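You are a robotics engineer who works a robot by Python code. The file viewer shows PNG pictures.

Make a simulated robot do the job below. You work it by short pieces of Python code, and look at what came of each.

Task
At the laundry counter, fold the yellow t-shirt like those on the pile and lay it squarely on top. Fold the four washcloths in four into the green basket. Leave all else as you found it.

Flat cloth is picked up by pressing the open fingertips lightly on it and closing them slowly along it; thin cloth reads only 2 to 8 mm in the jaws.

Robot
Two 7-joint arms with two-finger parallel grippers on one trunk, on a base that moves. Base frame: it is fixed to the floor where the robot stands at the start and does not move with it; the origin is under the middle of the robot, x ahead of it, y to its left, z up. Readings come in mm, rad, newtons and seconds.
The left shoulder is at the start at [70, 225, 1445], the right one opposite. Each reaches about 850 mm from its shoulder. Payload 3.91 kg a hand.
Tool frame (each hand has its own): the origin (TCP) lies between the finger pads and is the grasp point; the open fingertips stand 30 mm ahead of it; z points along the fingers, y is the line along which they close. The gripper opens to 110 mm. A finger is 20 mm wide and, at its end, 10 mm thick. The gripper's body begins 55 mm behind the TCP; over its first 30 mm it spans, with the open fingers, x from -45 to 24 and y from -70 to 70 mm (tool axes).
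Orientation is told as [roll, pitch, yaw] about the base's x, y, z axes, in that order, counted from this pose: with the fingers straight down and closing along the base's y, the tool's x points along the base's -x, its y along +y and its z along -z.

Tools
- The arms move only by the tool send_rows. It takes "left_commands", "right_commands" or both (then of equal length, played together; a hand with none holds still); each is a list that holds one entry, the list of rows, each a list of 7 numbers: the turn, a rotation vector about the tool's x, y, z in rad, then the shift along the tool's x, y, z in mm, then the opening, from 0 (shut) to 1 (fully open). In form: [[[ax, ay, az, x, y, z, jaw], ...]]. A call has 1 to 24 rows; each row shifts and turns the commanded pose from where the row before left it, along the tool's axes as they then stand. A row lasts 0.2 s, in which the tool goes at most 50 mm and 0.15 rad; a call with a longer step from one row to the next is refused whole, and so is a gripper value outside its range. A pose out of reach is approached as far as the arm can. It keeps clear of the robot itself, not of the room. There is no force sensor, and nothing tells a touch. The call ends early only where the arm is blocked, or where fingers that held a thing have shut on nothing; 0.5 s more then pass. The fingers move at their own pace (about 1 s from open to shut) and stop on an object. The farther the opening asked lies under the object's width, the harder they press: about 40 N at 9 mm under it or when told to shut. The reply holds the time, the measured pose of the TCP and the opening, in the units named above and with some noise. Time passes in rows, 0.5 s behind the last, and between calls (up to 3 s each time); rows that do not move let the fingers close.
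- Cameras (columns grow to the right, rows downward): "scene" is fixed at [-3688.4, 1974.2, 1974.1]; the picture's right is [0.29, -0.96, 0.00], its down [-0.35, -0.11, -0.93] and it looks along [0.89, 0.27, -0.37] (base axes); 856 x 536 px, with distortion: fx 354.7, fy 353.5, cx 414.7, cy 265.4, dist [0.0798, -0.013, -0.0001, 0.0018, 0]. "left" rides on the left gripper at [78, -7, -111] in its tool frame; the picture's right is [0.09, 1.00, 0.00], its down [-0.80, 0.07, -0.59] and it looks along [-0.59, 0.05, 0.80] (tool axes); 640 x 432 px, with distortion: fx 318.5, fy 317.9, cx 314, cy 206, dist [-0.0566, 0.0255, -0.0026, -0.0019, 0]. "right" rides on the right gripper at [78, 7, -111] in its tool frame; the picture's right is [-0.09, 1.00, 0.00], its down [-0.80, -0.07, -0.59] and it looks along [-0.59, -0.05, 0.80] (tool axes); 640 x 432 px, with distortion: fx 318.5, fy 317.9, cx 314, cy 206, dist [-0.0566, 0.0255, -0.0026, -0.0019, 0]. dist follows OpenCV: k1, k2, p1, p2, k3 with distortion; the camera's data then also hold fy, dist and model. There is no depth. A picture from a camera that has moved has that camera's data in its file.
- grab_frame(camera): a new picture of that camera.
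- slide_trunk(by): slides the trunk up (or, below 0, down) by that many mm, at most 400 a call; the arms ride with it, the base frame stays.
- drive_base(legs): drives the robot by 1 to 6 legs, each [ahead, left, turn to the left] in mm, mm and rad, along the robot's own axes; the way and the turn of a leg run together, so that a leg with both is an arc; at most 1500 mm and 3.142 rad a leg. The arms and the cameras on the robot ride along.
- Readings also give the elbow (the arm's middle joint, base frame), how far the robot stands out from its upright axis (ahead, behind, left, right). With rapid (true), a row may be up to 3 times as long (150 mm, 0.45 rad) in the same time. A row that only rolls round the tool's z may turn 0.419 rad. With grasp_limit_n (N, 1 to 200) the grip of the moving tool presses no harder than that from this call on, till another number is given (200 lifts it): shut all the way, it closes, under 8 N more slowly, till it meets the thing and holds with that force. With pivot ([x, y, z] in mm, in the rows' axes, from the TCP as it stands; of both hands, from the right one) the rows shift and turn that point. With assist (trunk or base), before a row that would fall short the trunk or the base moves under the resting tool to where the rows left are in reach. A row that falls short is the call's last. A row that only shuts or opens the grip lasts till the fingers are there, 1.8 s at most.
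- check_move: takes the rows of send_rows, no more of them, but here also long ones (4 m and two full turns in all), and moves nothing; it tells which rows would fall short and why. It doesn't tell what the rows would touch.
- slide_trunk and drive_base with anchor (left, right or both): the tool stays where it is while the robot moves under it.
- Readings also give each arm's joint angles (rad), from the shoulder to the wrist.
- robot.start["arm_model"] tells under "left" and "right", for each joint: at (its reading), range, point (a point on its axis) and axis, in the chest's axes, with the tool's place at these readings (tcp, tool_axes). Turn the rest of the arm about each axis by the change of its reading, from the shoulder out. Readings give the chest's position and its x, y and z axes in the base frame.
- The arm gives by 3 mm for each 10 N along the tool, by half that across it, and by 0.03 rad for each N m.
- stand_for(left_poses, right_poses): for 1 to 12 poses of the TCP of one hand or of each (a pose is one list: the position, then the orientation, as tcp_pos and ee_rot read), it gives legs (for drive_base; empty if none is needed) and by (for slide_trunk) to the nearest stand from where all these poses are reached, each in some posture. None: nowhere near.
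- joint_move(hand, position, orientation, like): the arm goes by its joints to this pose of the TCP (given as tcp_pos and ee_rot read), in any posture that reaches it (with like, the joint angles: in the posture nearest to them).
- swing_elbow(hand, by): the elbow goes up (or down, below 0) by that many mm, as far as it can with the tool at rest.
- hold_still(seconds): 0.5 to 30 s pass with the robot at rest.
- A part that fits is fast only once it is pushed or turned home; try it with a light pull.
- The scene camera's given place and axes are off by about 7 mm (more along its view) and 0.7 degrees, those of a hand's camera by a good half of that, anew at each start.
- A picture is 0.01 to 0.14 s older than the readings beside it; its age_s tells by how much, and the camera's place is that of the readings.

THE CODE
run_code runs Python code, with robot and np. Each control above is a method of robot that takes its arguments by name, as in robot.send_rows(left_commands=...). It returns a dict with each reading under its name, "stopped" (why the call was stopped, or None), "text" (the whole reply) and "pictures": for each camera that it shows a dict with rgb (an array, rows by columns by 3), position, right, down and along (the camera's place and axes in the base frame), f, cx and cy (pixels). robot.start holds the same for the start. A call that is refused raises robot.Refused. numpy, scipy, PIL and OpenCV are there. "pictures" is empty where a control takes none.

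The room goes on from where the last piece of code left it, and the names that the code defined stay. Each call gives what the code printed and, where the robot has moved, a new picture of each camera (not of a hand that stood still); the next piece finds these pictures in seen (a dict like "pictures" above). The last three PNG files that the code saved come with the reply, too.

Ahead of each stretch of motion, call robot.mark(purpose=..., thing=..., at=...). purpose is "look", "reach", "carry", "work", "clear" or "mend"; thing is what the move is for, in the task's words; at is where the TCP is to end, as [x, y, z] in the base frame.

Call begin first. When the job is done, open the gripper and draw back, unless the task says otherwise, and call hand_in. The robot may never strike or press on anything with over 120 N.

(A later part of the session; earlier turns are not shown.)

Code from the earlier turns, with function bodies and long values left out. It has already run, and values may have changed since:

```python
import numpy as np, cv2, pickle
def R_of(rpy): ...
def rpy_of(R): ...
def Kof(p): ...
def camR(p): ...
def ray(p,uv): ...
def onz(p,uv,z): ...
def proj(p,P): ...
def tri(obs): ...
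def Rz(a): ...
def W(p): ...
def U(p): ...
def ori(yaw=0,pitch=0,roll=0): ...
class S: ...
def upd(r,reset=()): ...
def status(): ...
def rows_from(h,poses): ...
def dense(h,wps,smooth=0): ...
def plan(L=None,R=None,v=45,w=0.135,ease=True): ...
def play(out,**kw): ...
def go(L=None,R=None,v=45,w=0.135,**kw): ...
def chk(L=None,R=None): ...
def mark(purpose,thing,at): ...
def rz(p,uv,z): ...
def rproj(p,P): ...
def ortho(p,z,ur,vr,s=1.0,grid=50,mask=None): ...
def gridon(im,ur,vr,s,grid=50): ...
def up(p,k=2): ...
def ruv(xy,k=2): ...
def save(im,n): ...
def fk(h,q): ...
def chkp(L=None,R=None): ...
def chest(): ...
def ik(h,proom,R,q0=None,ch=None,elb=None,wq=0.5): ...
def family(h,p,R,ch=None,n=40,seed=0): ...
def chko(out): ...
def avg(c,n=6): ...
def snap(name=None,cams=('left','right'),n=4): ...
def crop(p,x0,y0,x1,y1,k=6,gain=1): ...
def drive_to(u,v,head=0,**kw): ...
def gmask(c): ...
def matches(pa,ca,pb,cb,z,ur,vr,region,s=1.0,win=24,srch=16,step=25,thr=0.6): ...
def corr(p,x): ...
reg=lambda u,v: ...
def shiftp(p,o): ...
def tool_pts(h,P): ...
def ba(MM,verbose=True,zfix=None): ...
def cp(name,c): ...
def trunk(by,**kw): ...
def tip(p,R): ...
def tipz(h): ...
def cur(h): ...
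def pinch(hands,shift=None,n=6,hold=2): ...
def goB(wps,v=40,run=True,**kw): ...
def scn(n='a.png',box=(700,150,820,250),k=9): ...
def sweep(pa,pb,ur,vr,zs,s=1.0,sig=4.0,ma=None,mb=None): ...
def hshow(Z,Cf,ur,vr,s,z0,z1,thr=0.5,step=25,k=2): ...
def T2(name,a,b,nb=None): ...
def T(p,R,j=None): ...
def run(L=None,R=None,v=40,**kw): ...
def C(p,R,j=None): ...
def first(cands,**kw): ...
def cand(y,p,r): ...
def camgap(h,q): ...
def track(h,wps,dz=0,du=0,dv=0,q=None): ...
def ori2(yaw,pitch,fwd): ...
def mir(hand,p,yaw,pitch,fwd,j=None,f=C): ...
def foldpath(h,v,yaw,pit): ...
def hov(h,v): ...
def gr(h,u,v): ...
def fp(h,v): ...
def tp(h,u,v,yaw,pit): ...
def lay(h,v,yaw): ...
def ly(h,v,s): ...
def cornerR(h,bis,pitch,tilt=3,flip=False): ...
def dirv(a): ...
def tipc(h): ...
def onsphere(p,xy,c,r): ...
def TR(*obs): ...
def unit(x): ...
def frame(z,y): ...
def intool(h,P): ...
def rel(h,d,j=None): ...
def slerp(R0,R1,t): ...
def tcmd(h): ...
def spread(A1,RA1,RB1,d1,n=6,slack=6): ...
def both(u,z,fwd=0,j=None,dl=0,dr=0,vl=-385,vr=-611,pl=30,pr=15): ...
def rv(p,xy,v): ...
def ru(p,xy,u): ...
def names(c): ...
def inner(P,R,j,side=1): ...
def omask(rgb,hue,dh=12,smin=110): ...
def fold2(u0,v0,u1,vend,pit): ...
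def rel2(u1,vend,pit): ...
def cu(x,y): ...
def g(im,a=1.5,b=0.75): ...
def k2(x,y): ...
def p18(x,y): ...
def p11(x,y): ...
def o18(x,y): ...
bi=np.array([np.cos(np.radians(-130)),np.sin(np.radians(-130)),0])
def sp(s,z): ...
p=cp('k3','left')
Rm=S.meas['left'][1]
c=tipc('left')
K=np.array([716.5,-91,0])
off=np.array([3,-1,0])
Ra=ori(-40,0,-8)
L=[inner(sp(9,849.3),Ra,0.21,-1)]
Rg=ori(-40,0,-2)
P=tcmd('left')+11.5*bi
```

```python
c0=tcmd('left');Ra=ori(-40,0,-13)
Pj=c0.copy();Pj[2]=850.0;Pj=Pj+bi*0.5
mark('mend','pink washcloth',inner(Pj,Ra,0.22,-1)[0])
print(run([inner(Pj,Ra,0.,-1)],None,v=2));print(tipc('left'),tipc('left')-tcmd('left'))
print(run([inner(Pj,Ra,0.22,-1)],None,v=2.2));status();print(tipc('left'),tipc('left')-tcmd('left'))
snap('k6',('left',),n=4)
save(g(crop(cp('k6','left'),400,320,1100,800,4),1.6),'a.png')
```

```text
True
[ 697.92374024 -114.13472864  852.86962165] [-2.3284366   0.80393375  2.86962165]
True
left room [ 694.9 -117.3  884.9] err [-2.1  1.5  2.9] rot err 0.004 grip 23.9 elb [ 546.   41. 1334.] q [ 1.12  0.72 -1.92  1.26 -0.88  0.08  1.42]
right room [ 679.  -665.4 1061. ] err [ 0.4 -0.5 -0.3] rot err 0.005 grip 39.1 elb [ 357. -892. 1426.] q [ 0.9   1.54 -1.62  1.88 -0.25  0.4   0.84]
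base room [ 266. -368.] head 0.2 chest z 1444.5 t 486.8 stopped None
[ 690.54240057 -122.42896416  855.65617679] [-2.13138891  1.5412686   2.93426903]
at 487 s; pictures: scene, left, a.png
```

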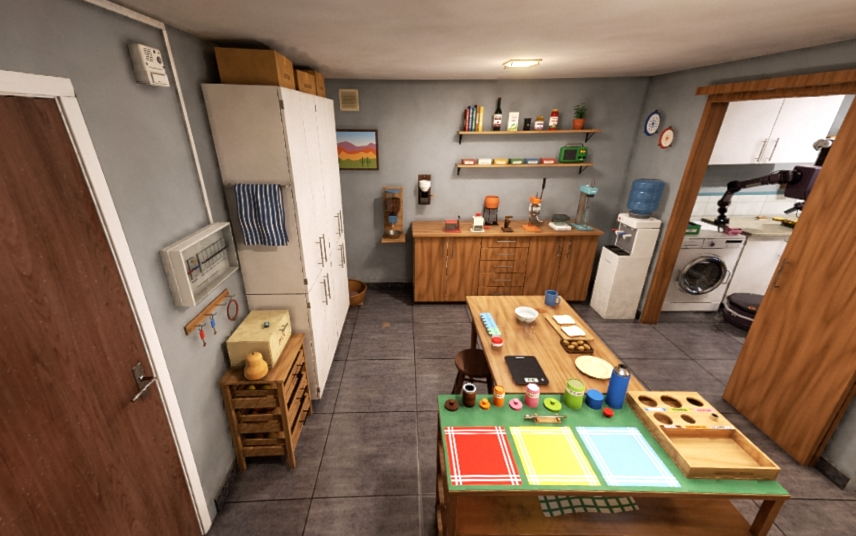

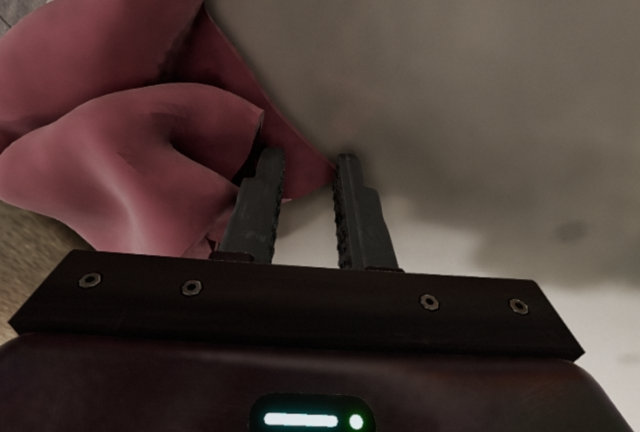

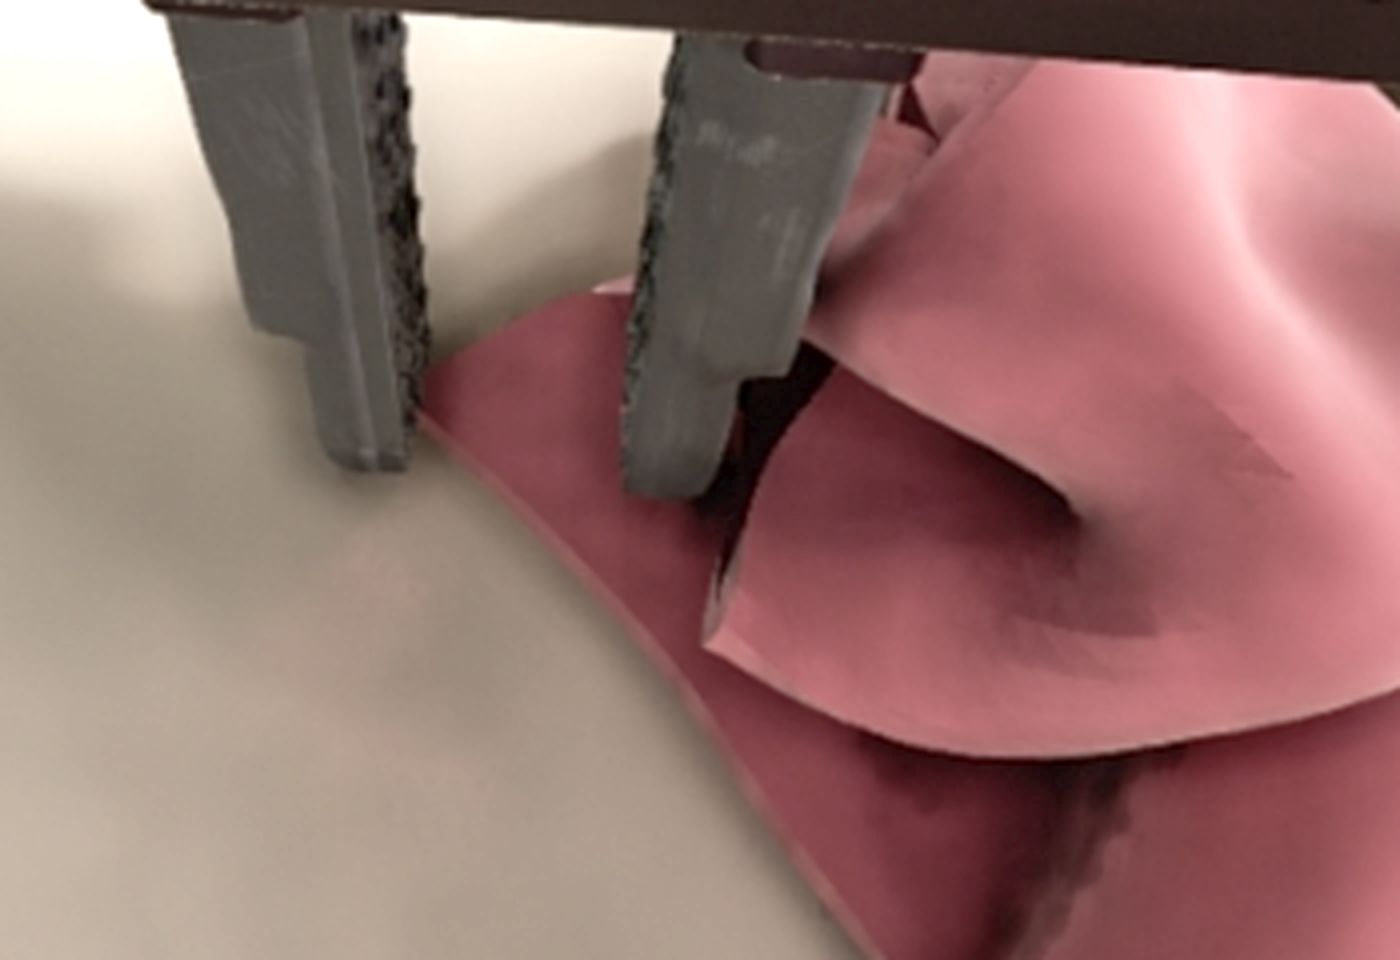

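```python
import inspect
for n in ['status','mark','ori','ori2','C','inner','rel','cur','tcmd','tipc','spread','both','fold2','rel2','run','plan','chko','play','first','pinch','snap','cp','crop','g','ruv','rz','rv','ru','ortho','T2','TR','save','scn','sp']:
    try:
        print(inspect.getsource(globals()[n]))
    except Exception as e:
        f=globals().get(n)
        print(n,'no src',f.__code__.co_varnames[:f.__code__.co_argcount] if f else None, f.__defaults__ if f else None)
status()
print(K,bi)
```

```text
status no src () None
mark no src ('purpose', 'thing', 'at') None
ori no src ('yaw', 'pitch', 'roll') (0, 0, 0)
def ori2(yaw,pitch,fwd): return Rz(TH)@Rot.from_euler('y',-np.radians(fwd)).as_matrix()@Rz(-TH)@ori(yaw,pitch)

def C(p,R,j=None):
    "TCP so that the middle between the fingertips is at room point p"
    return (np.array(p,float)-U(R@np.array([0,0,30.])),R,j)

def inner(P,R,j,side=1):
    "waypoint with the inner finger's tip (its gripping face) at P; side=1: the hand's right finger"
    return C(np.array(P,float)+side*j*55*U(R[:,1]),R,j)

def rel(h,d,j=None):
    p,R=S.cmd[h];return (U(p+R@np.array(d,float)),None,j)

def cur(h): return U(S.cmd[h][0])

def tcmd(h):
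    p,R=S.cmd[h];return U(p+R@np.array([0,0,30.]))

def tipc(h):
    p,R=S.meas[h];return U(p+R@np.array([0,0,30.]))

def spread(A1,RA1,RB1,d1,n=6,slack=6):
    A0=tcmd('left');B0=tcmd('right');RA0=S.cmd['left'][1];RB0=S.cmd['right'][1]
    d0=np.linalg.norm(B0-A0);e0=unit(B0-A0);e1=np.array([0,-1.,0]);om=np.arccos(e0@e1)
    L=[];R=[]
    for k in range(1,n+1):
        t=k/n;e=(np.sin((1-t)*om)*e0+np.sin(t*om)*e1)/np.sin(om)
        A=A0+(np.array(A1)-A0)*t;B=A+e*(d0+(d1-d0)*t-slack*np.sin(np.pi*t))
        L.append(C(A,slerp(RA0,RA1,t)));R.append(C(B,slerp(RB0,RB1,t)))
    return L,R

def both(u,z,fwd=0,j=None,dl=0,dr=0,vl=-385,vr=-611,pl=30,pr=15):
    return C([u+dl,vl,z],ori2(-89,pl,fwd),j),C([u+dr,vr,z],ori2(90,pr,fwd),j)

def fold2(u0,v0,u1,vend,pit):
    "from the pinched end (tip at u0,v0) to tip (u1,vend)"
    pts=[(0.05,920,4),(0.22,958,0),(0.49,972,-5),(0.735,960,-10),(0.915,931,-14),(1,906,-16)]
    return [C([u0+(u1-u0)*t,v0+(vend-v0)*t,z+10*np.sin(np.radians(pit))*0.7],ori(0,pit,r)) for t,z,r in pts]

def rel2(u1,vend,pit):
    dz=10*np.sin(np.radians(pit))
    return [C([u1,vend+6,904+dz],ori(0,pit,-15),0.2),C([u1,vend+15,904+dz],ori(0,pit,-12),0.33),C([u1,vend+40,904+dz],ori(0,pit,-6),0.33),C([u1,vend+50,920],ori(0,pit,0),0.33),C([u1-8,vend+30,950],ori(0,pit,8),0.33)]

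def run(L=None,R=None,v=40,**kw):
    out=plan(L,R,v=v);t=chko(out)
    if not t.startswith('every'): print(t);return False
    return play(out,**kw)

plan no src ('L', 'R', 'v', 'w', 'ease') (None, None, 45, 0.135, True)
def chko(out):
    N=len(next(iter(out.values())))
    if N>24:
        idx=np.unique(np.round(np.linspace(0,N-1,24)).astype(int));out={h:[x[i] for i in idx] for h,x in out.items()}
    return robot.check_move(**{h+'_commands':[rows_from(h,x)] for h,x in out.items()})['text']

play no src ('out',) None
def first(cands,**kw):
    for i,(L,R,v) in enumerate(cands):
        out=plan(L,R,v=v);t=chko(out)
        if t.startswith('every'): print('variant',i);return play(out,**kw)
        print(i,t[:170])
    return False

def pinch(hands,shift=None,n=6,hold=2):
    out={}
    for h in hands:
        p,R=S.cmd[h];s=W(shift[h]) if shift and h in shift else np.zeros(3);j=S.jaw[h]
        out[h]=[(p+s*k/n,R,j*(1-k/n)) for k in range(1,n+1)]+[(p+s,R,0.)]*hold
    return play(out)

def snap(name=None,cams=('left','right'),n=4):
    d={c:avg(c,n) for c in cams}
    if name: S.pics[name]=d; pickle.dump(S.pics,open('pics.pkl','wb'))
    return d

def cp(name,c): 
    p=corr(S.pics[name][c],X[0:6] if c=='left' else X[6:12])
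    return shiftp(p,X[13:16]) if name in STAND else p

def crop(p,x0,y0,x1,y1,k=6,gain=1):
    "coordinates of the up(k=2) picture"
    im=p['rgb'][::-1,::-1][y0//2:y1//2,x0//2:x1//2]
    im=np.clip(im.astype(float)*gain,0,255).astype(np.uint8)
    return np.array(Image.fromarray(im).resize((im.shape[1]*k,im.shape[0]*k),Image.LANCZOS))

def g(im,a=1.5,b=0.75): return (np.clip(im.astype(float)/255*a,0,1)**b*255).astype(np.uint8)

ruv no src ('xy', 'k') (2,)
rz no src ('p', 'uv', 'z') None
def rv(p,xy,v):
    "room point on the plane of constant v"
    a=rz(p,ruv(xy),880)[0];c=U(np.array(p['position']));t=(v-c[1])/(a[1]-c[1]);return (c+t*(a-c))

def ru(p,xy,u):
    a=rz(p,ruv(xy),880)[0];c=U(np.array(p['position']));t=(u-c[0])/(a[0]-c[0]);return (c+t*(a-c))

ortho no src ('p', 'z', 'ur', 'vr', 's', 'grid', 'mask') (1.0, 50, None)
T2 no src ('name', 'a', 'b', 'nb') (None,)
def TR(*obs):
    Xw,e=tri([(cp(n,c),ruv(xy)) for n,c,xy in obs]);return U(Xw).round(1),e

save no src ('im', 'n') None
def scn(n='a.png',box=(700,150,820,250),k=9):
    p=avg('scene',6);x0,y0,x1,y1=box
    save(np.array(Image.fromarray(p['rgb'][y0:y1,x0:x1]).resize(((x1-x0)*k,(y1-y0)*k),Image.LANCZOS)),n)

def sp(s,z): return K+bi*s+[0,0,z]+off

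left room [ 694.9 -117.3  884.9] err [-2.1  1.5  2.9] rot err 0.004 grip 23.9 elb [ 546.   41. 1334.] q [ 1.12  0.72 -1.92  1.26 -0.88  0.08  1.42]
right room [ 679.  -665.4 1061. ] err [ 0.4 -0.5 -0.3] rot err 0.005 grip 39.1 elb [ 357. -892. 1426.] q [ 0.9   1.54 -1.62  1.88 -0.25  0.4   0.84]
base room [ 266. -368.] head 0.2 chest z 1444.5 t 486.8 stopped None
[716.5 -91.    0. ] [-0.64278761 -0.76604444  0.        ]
at 487 s; pictures: none, as the robot has not moved
```

```python
d=snap('k7')
p=S.pics['k7']['left']
save(g(up(p)),'a.png')
save(g(crop(p,440,300,840,700,5)),'b.png')
save(g(up(S.pics['k7']['right'])),'c.png')
print(tcmd('left'),tipc('left'),S.jaw, off)
R=S.cmd['left'][1];print(U(R[:,0]),U(R[:,1]),U(R[:,2]))
```

```text
[ 692.67378949 -123.97023276  852.72190776] [ 690.54240057 -122.42896416  855.65617679] {'left': 0.22, 'right': 0.36} [ 3 -1  0]
[-0.76604444  0.64278761  0.        ] [ 0.626313    0.74641077 -0.22495105] [-0.14459575 -0.17232251 -0.97437006]
at 487 s; pictures: a.png, b.png, c.png
```

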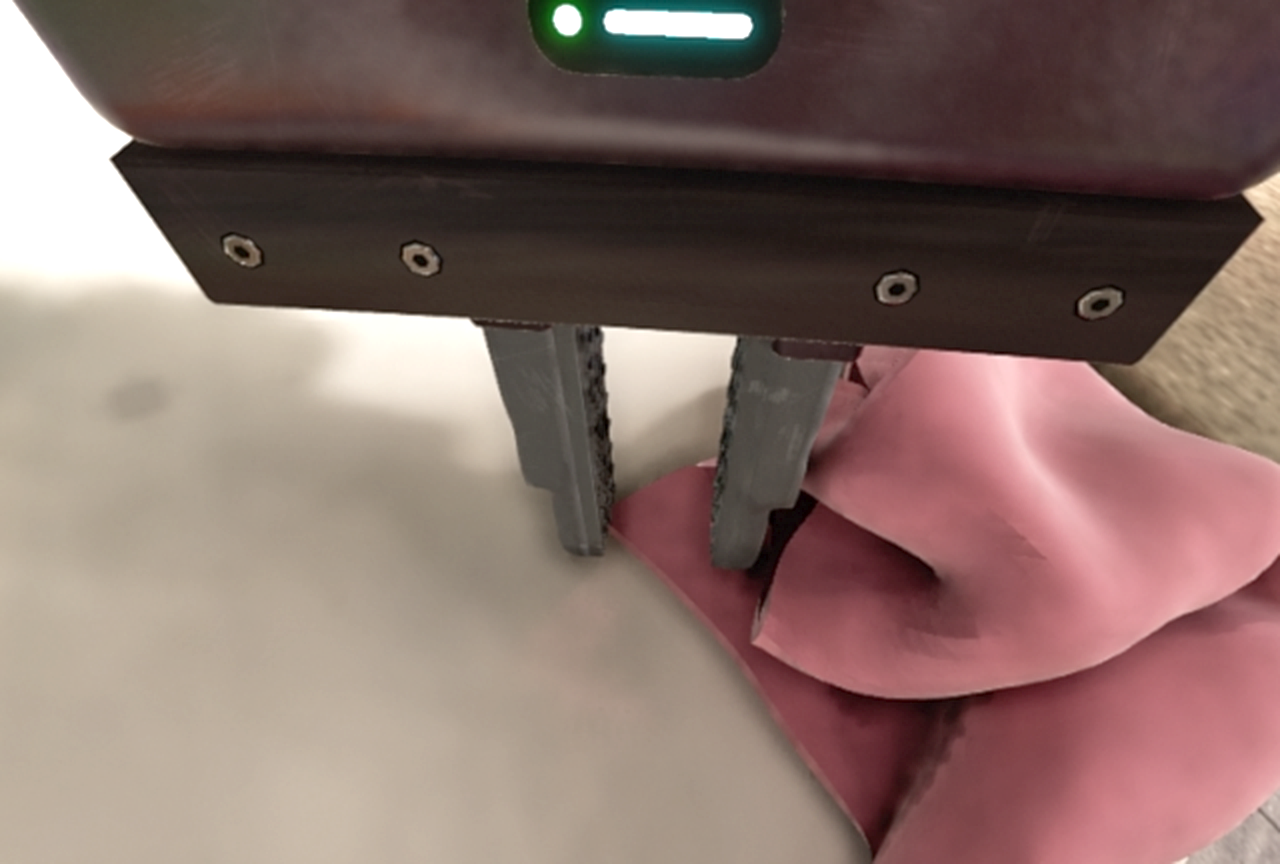

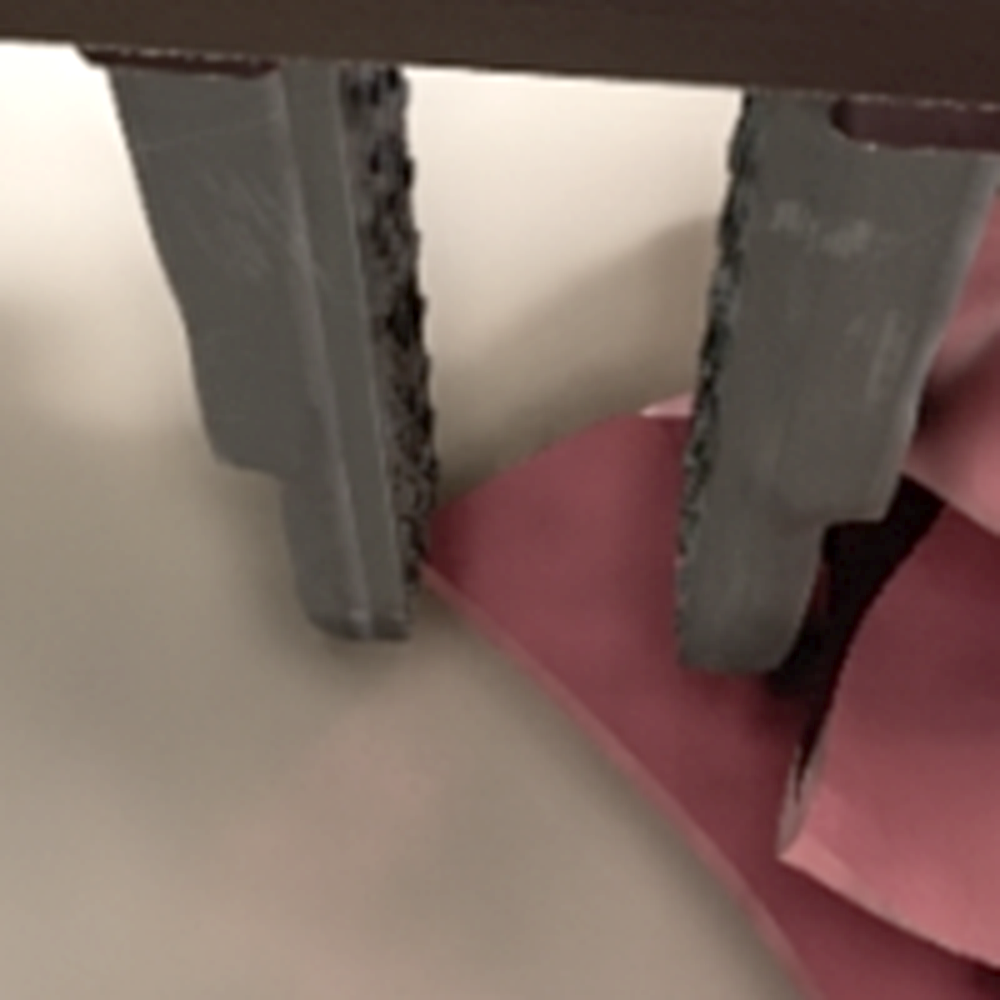

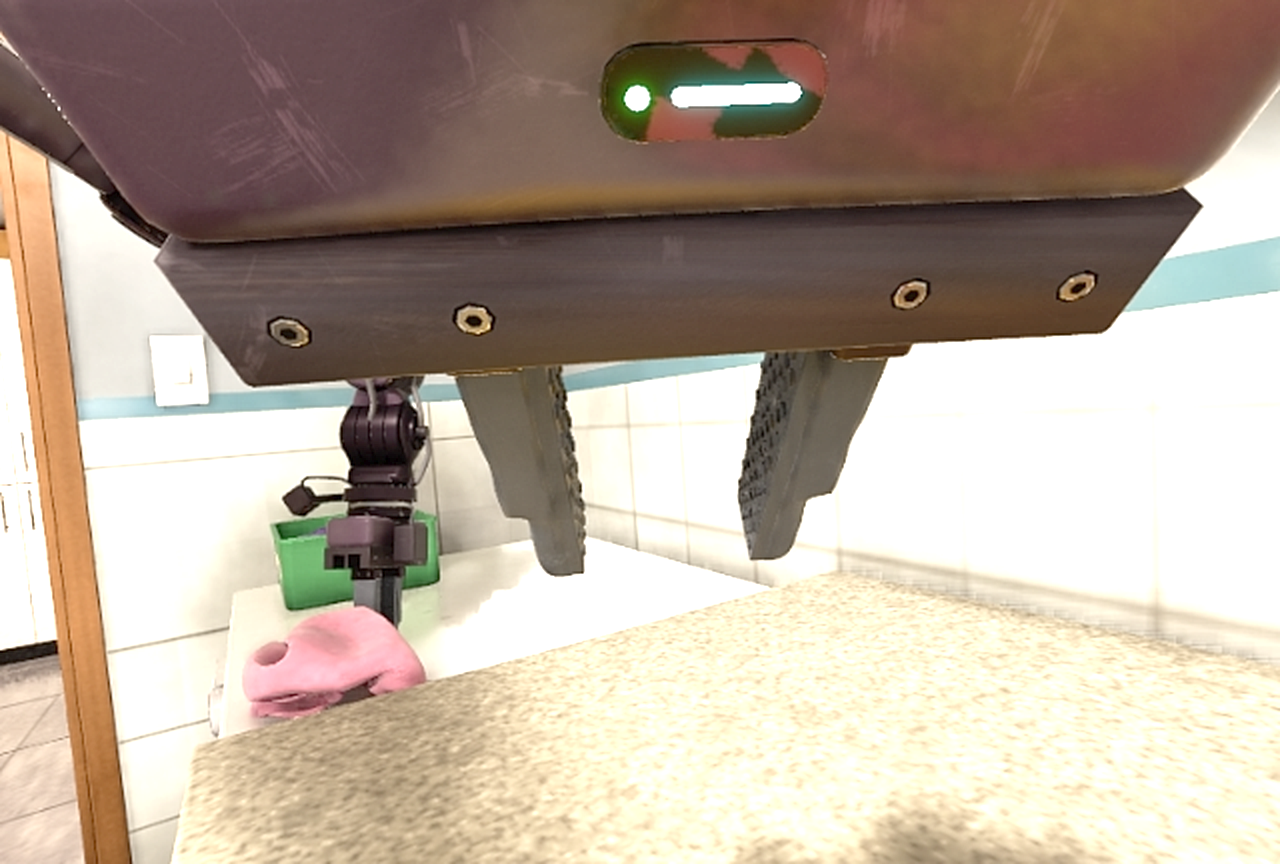

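```python
P=tcmd('left')-12.1*U(S.cmd['left'][1][:,1]);print(P)
P[2]=849.8
mark('reach','pink washcloth',P+[0,0,30])
L=[inner(P+[0,0,1.5],ori(-40,0,-3),0.22,1),inner(P+[0,0,0.3],ori(-40,0,5),0.23,1),inner(P+[0,0,0.3],ori(-40,0,5),0.29,1),inner(P+[0,0,0.3],ori(-40,0,3),0.35,1),inner(P,ori(-40,0,-2),0.35,1)]
out={'left':[(W(p),R,j) for p,R,j in L]}
print(chko(out))
play(out)
status();print(tipc('left'))
d=snap('k8',('left',))
save(g(crop(S.pics['k8']['left'],400,300,900,700,4)),'b.png')
```

```text
[ 685.09540213 -133.00180312  855.44381552]
every row is in reach
Traceback (most recent call last):
  File "code191", line 7, in <module>
    play(out)
    ~~~~^^^^^
Refused: row 1 steps farther than a row can; nothing moved
at 487 s; pictures: scene
```

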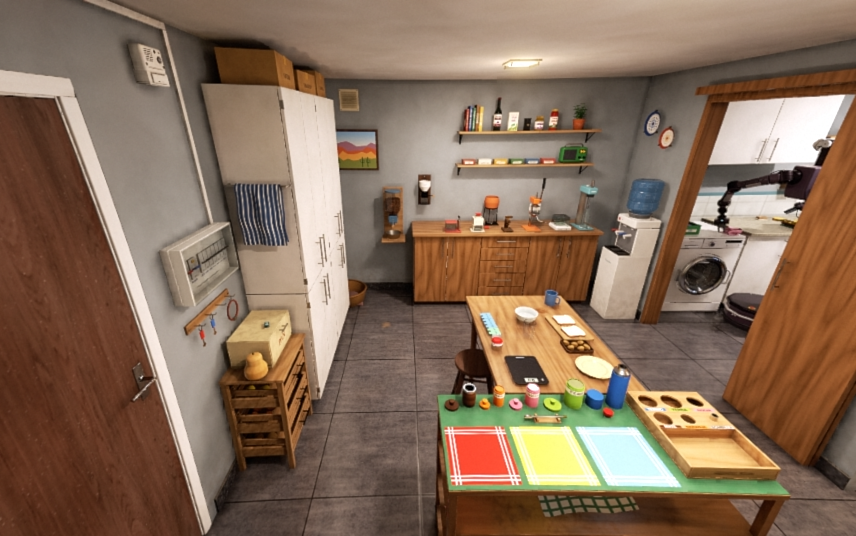

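```python
L=[inner(P+[0,0,3.6],ori(-40,0,-7),0.22,1),inner(P+[0,0,1.5],ori(-40,0,-1),0.22,1),inner(P+[0,0,0.3],ori(-40,0,5),0.22,1),inner(P+[0,0,0.3],ori(-40,0,5),0.29,1),inner(P+[0,0,0.3],ori(-40,0,4),0.35,1),inner(P+[0,0,0.2],ori(-40,0,2),0.35,1),inner(P,ori(-40,0,-2),0.35,1)]
out={'left':[(W(p),R,j) for p,R,j in L]}
play(out)
status();print(tipc('left'))
d=snap('k8',('left',))
save(g(crop(S.pics['k8']['left'],400,300,900,700,4)),'b.png')
```

```text
left room [ 694.9 -117.6  882.5] err [-3.3 -0.2  3.4] rot err 0.008 grip 39.0 elb [ 545.   43. 1334.] q [ 1.11  0.73 -1.93  1.37 -0.86 -0.17  1.5 ]
right room [ 678.8 -665.6 1061.1] err [ 0.3 -0.7 -0.2] rot err 0.003 grip 39.1 elb [ 357. -892. 1426.] q [ 0.9   1.54 -1.62  1.88 -0.25  0.4   0.84]
base room [ 266. -368.] head 0.2 chest z 1444.5 t 488.7 stopped None
[ 693.97059143 -118.45248035  852.5243715 ]
at 489 s; pictures: scene, left, b.png
```

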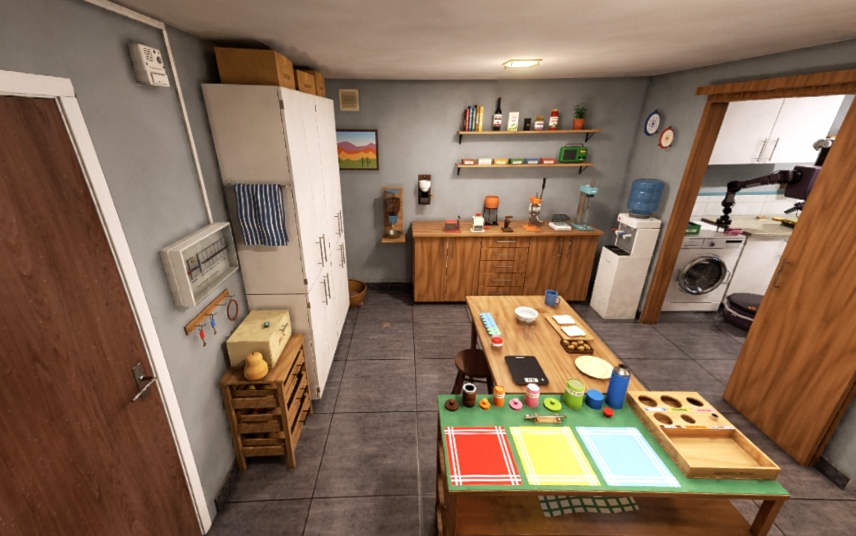

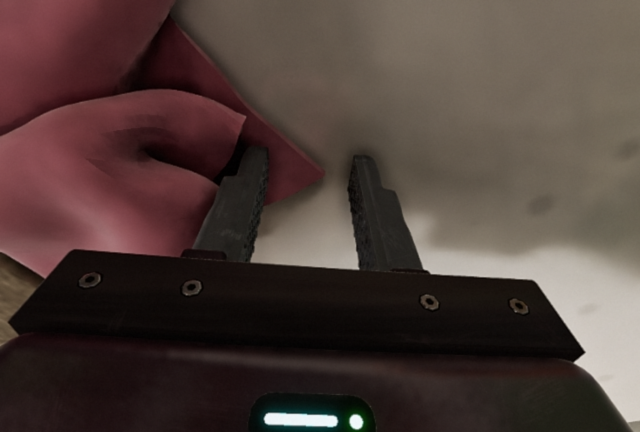

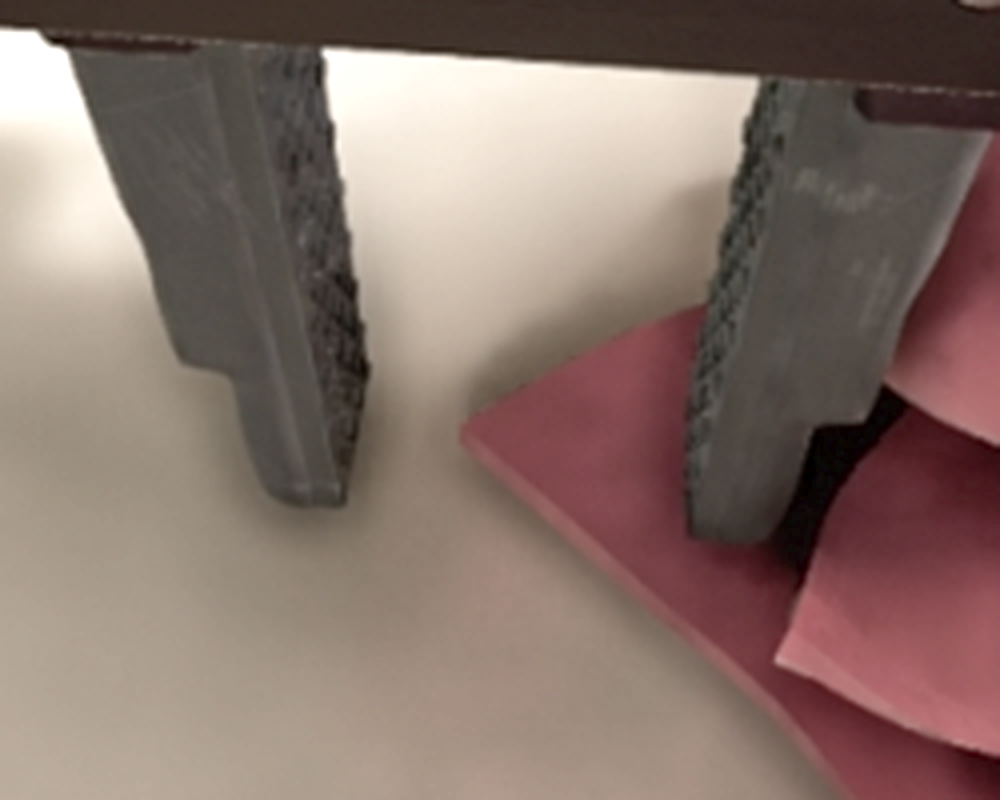

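```python
pinch(['left'],{'left':bi*16},6)
status();print(tipc('left'))
d=snap('k9',('left',))
save(g(crop(S.pics['k9']['left'],400,300,900,700,4)),'b.png')
```

```text
left room [ 686.3 -128.6  883.2] err [-1.5  1.1  4.1] rot err 0.012 grip 3.0 elb [ 544.   43. 1332.] q [ 1.1   0.73 -1.92  1.42 -0.86 -0.22  1.53]
right room [ 678.6 -665.4 1061.2] err [ 0.1 -0.5 -0.1] rot err 0.003 grip 39.1 elb [ 357. -892. 1426.] q [ 0.9   1.54 -1.62  1.88 -0.25  0.4   0.84]
base room [ 266. -368.] head 0.2 chest z 1444.5 t 490.4 stopped None
[ 685.7965757  -129.15985917  853.20869957]
at 490 s; pictures: scene, left, b.png
```

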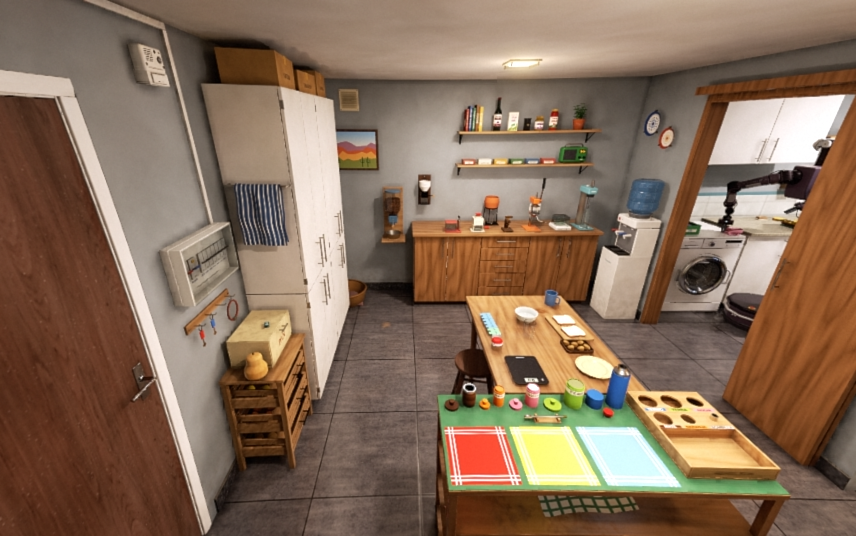

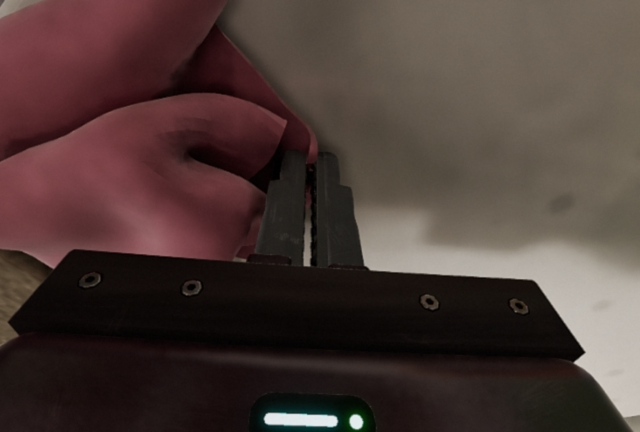

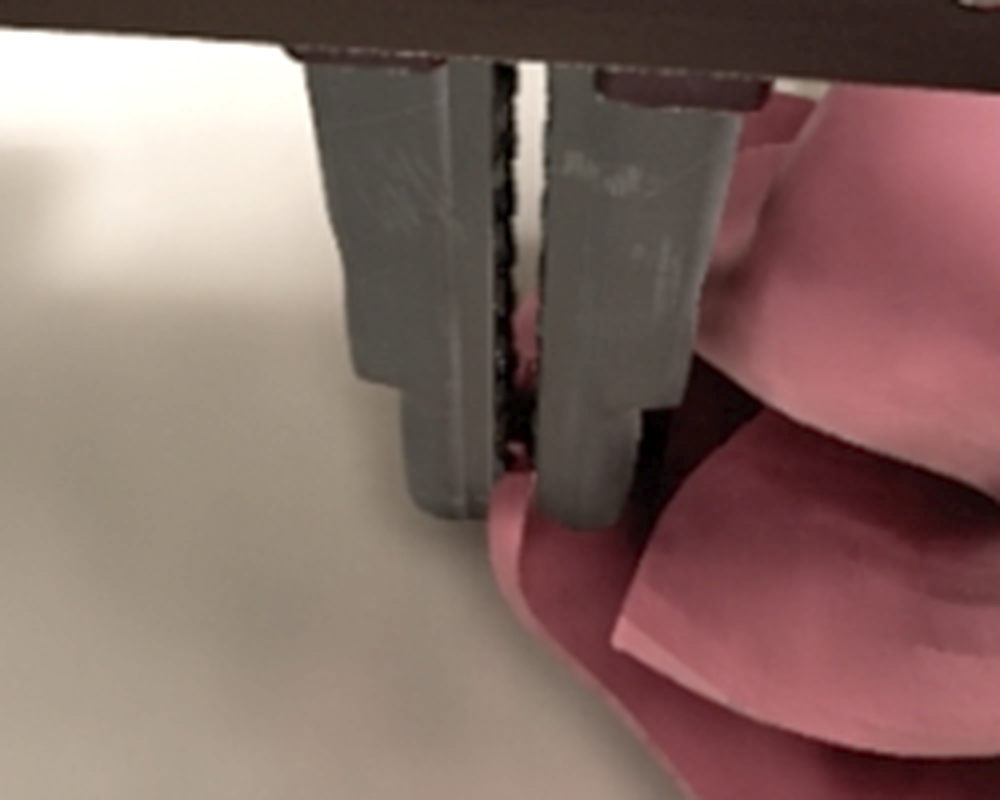

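```python
mark('carry','pink washcloth',[725,-392,1261])
L=[C([689,-128,880],ori(-40,0,-1)),C([700,-135,960],ori(-38,0,0)),C([712,-165,1110],ori(-33,2,1)),C([715,-225,1240],ori(-27,3,2)),C([715,-305,1278],ori(-22,4,3)),C([715,-385,1262],ori(-20,4,3)),C([725,-392,1231],ori(-20,4,3))]
print(run(L,None,v=30))
status();print(tipc('left'))
```

```text
True
left room [ 720.7 -392.  1261.6] err [-1.8  0.8  0.7] rot err 0.004 grip 3.0 elb [ 592. -132. 1600.] q [ 2.14  0.1  -1.96  1.68 -1.21  0.44  2.79]
right room [ 679.1 -665.7 1060.9] err [ 0.6 -0.8 -0.4] rot err 0.004 grip 39.1 elb [ 356. -892. 1426.] q [ 0.9   1.54 -1.62  1.89 -0.25  0.39  0.84]
base room [ 266. -368.] head 0.2 chest z 1443.4 t 496.3 stopped None
[ 723.21122965 -391.19107815 1231.71296159]
at 497 s; pictures: scene, left
```

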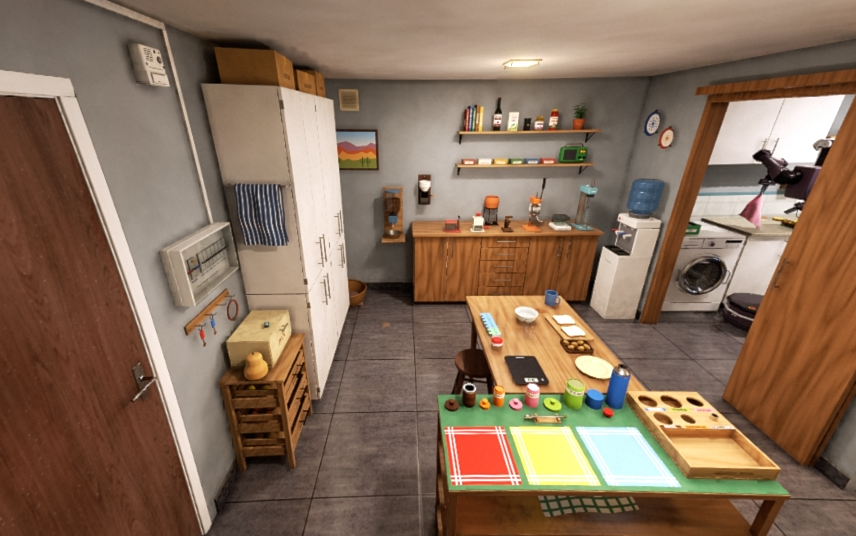

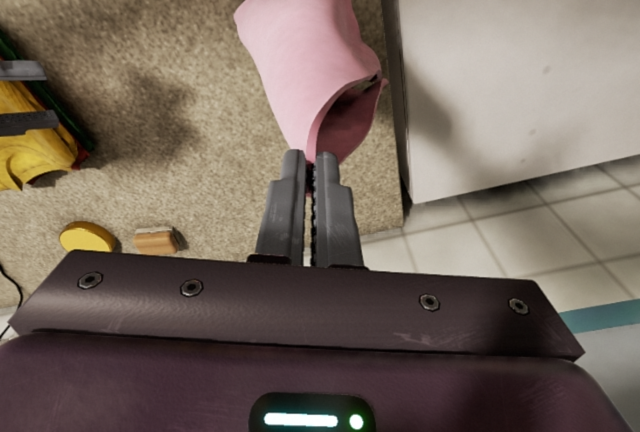

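```python
d=snap('m1')
save(up(S.pics['m1']['left']),'a.png')
save(up(S.pics['m1']['right']),'b.png')
scn('c.png')
```

```text
at 501 s; pictures: a.png, b.png, c.png
```

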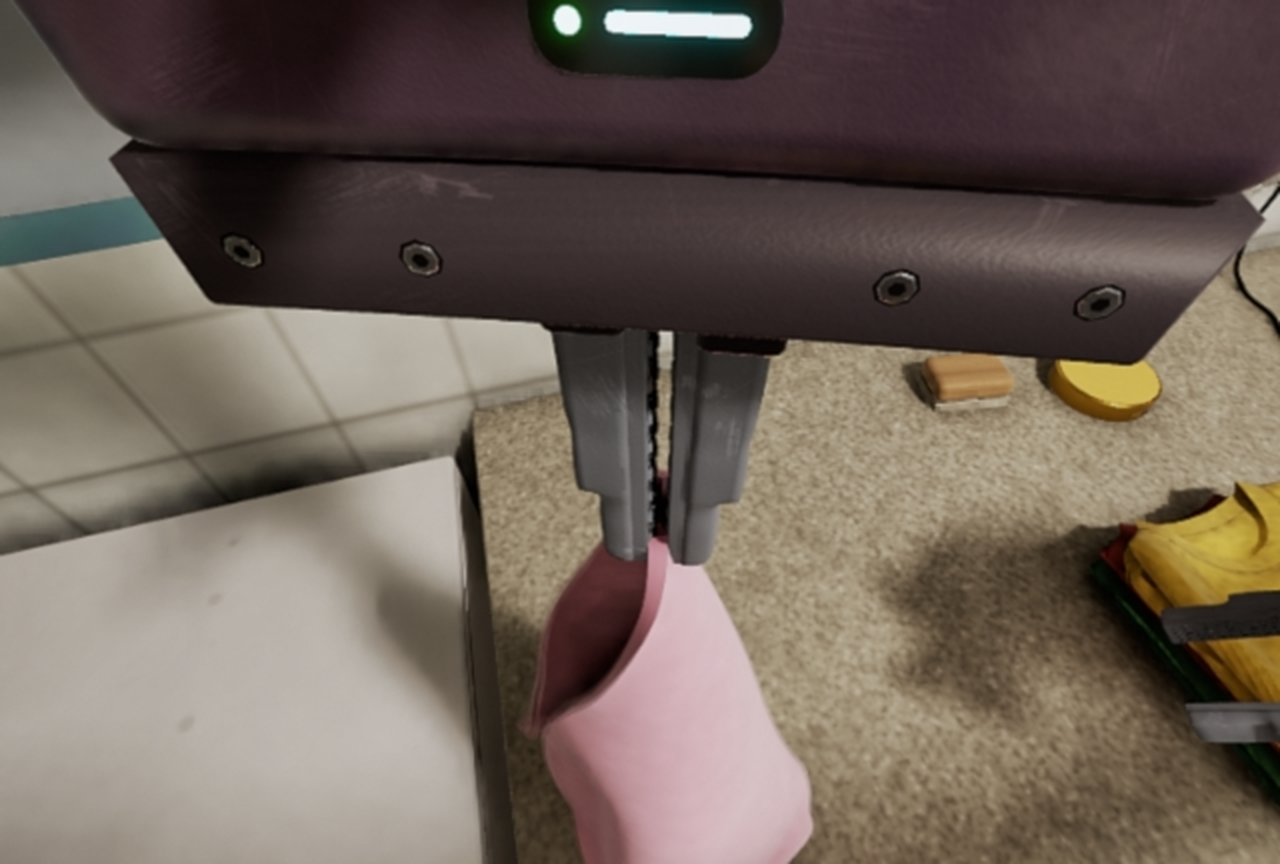

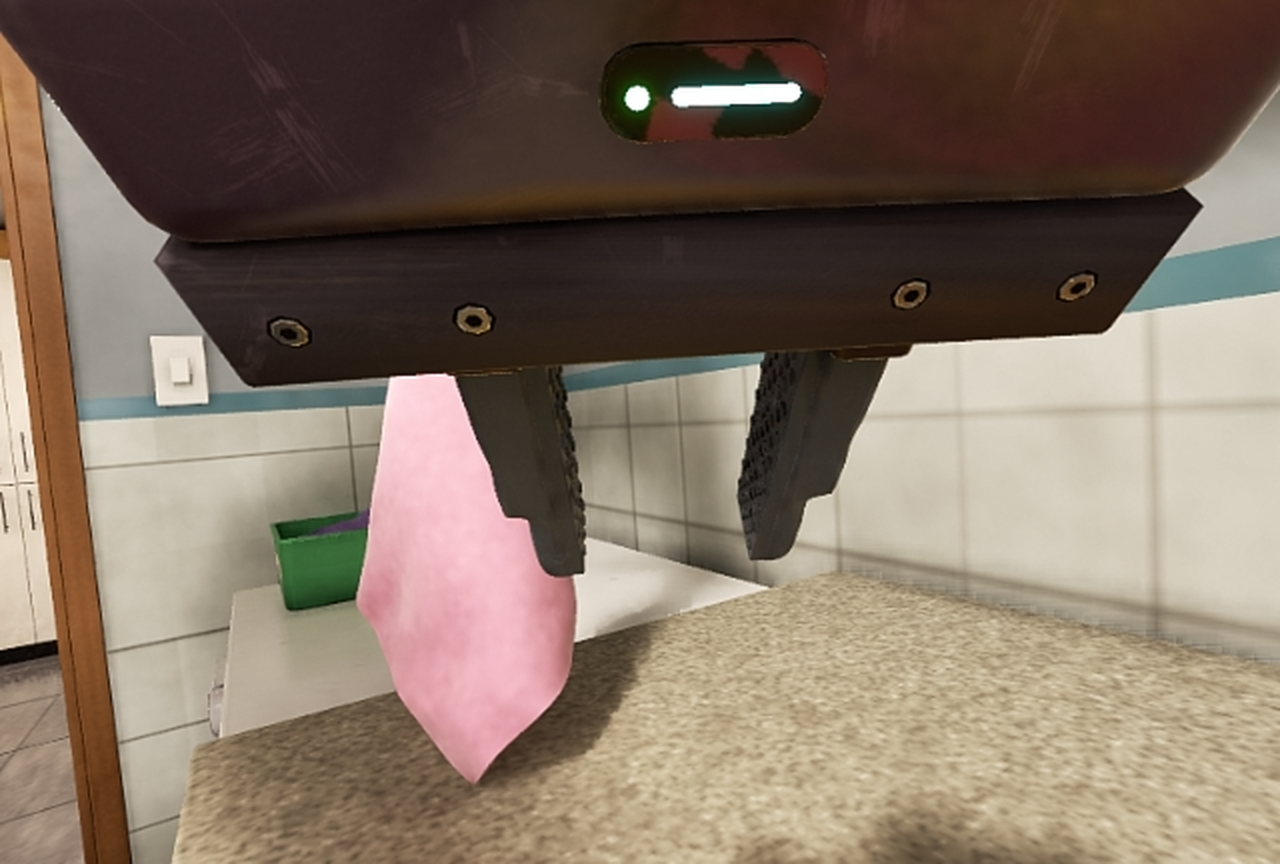

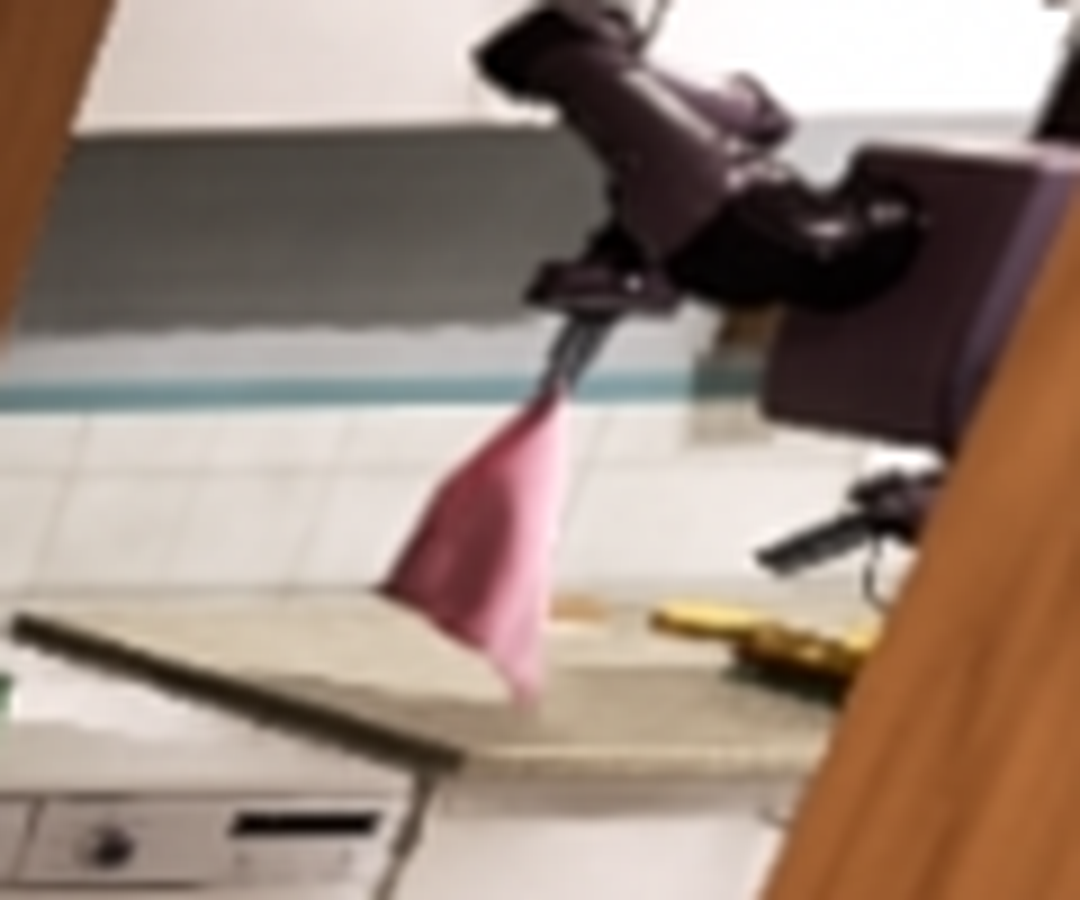

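```python
d=snap('m1',n=8)
p=S.pics['m1']['left']
save(g(crop(p,480,520,720,864,7),1.3,0.8),'a.png')
pl=cp('m1','left');print(U(np.array(pl['position'])))
for xy in [(527,728),(545,735),(540,660),(600,690),(640,630)]:
    print(xy,[rz(pl,ruv(xy),z)[0].round() for z in (1000,1020,1060,1100,1150)])
pr=cp('m1','right')
for xy in [(357,602),(475,783),(577,610)]:
    print(xy,[rv(pr,xy,v).round() for v in (-300,-350,-400,-430)])
```

```text
[ 636.93718549 -373.24397305 1359.34872452]
(527, 728) [array([ 768., -318., 1000.]), array([ 761., -321., 1020.]), array([ 746., -327., 1060.]), array([ 732., -334., 1100.]), array([ 713., -341., 1150.])]
(545, 735) [array([ 762., -327., 1000.]), array([ 755., -330., 1020.]), array([ 741., -335., 1060.]), array([ 727., -340., 1100.]), array([ 710., -347., 1150.])]
(540, 660) [array([ 805., -331., 1000.]), array([ 796., -333., 1020.]), array([ 777., -338., 1060.]), array([ 758., -343., 1100.]), array([ 735., -349., 1150.])]
(600, 690) [array([ 778., -362., 1000.]), array([ 771., -362., 1020.]), array([ 755., -364., 1060.]), array([ 739., -365., 1100.]), array([ 719., -367., 1150.])]
(640, 630) [array([ 808., -393., 1000.]), array([ 798., -392., 1020.]), array([ 779., -389., 1060.]), array([ 760., -387., 1100.]), array([ 736., -385., 1150.])]
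(357, 602) [array([ 659., -300.,  958.]), array([ 653., -350.,  970.]), array([ 647., -400.,  982.]), array([ 644., -430.,  989.])]
(475, 783) [array([ 728., -300.,  801.]), array([ 715., -350.,  829.]), array([ 702., -400.,  858.]), array([ 694., -430.,  874.])]
(577, 610) [array([ 826., -300.,  915.]), array([ 803., -350.,  932.]), array([ 780., -400.,  948.]), array([ 766., -430.,  958.])]
at 501 s; pictures: a.png
```

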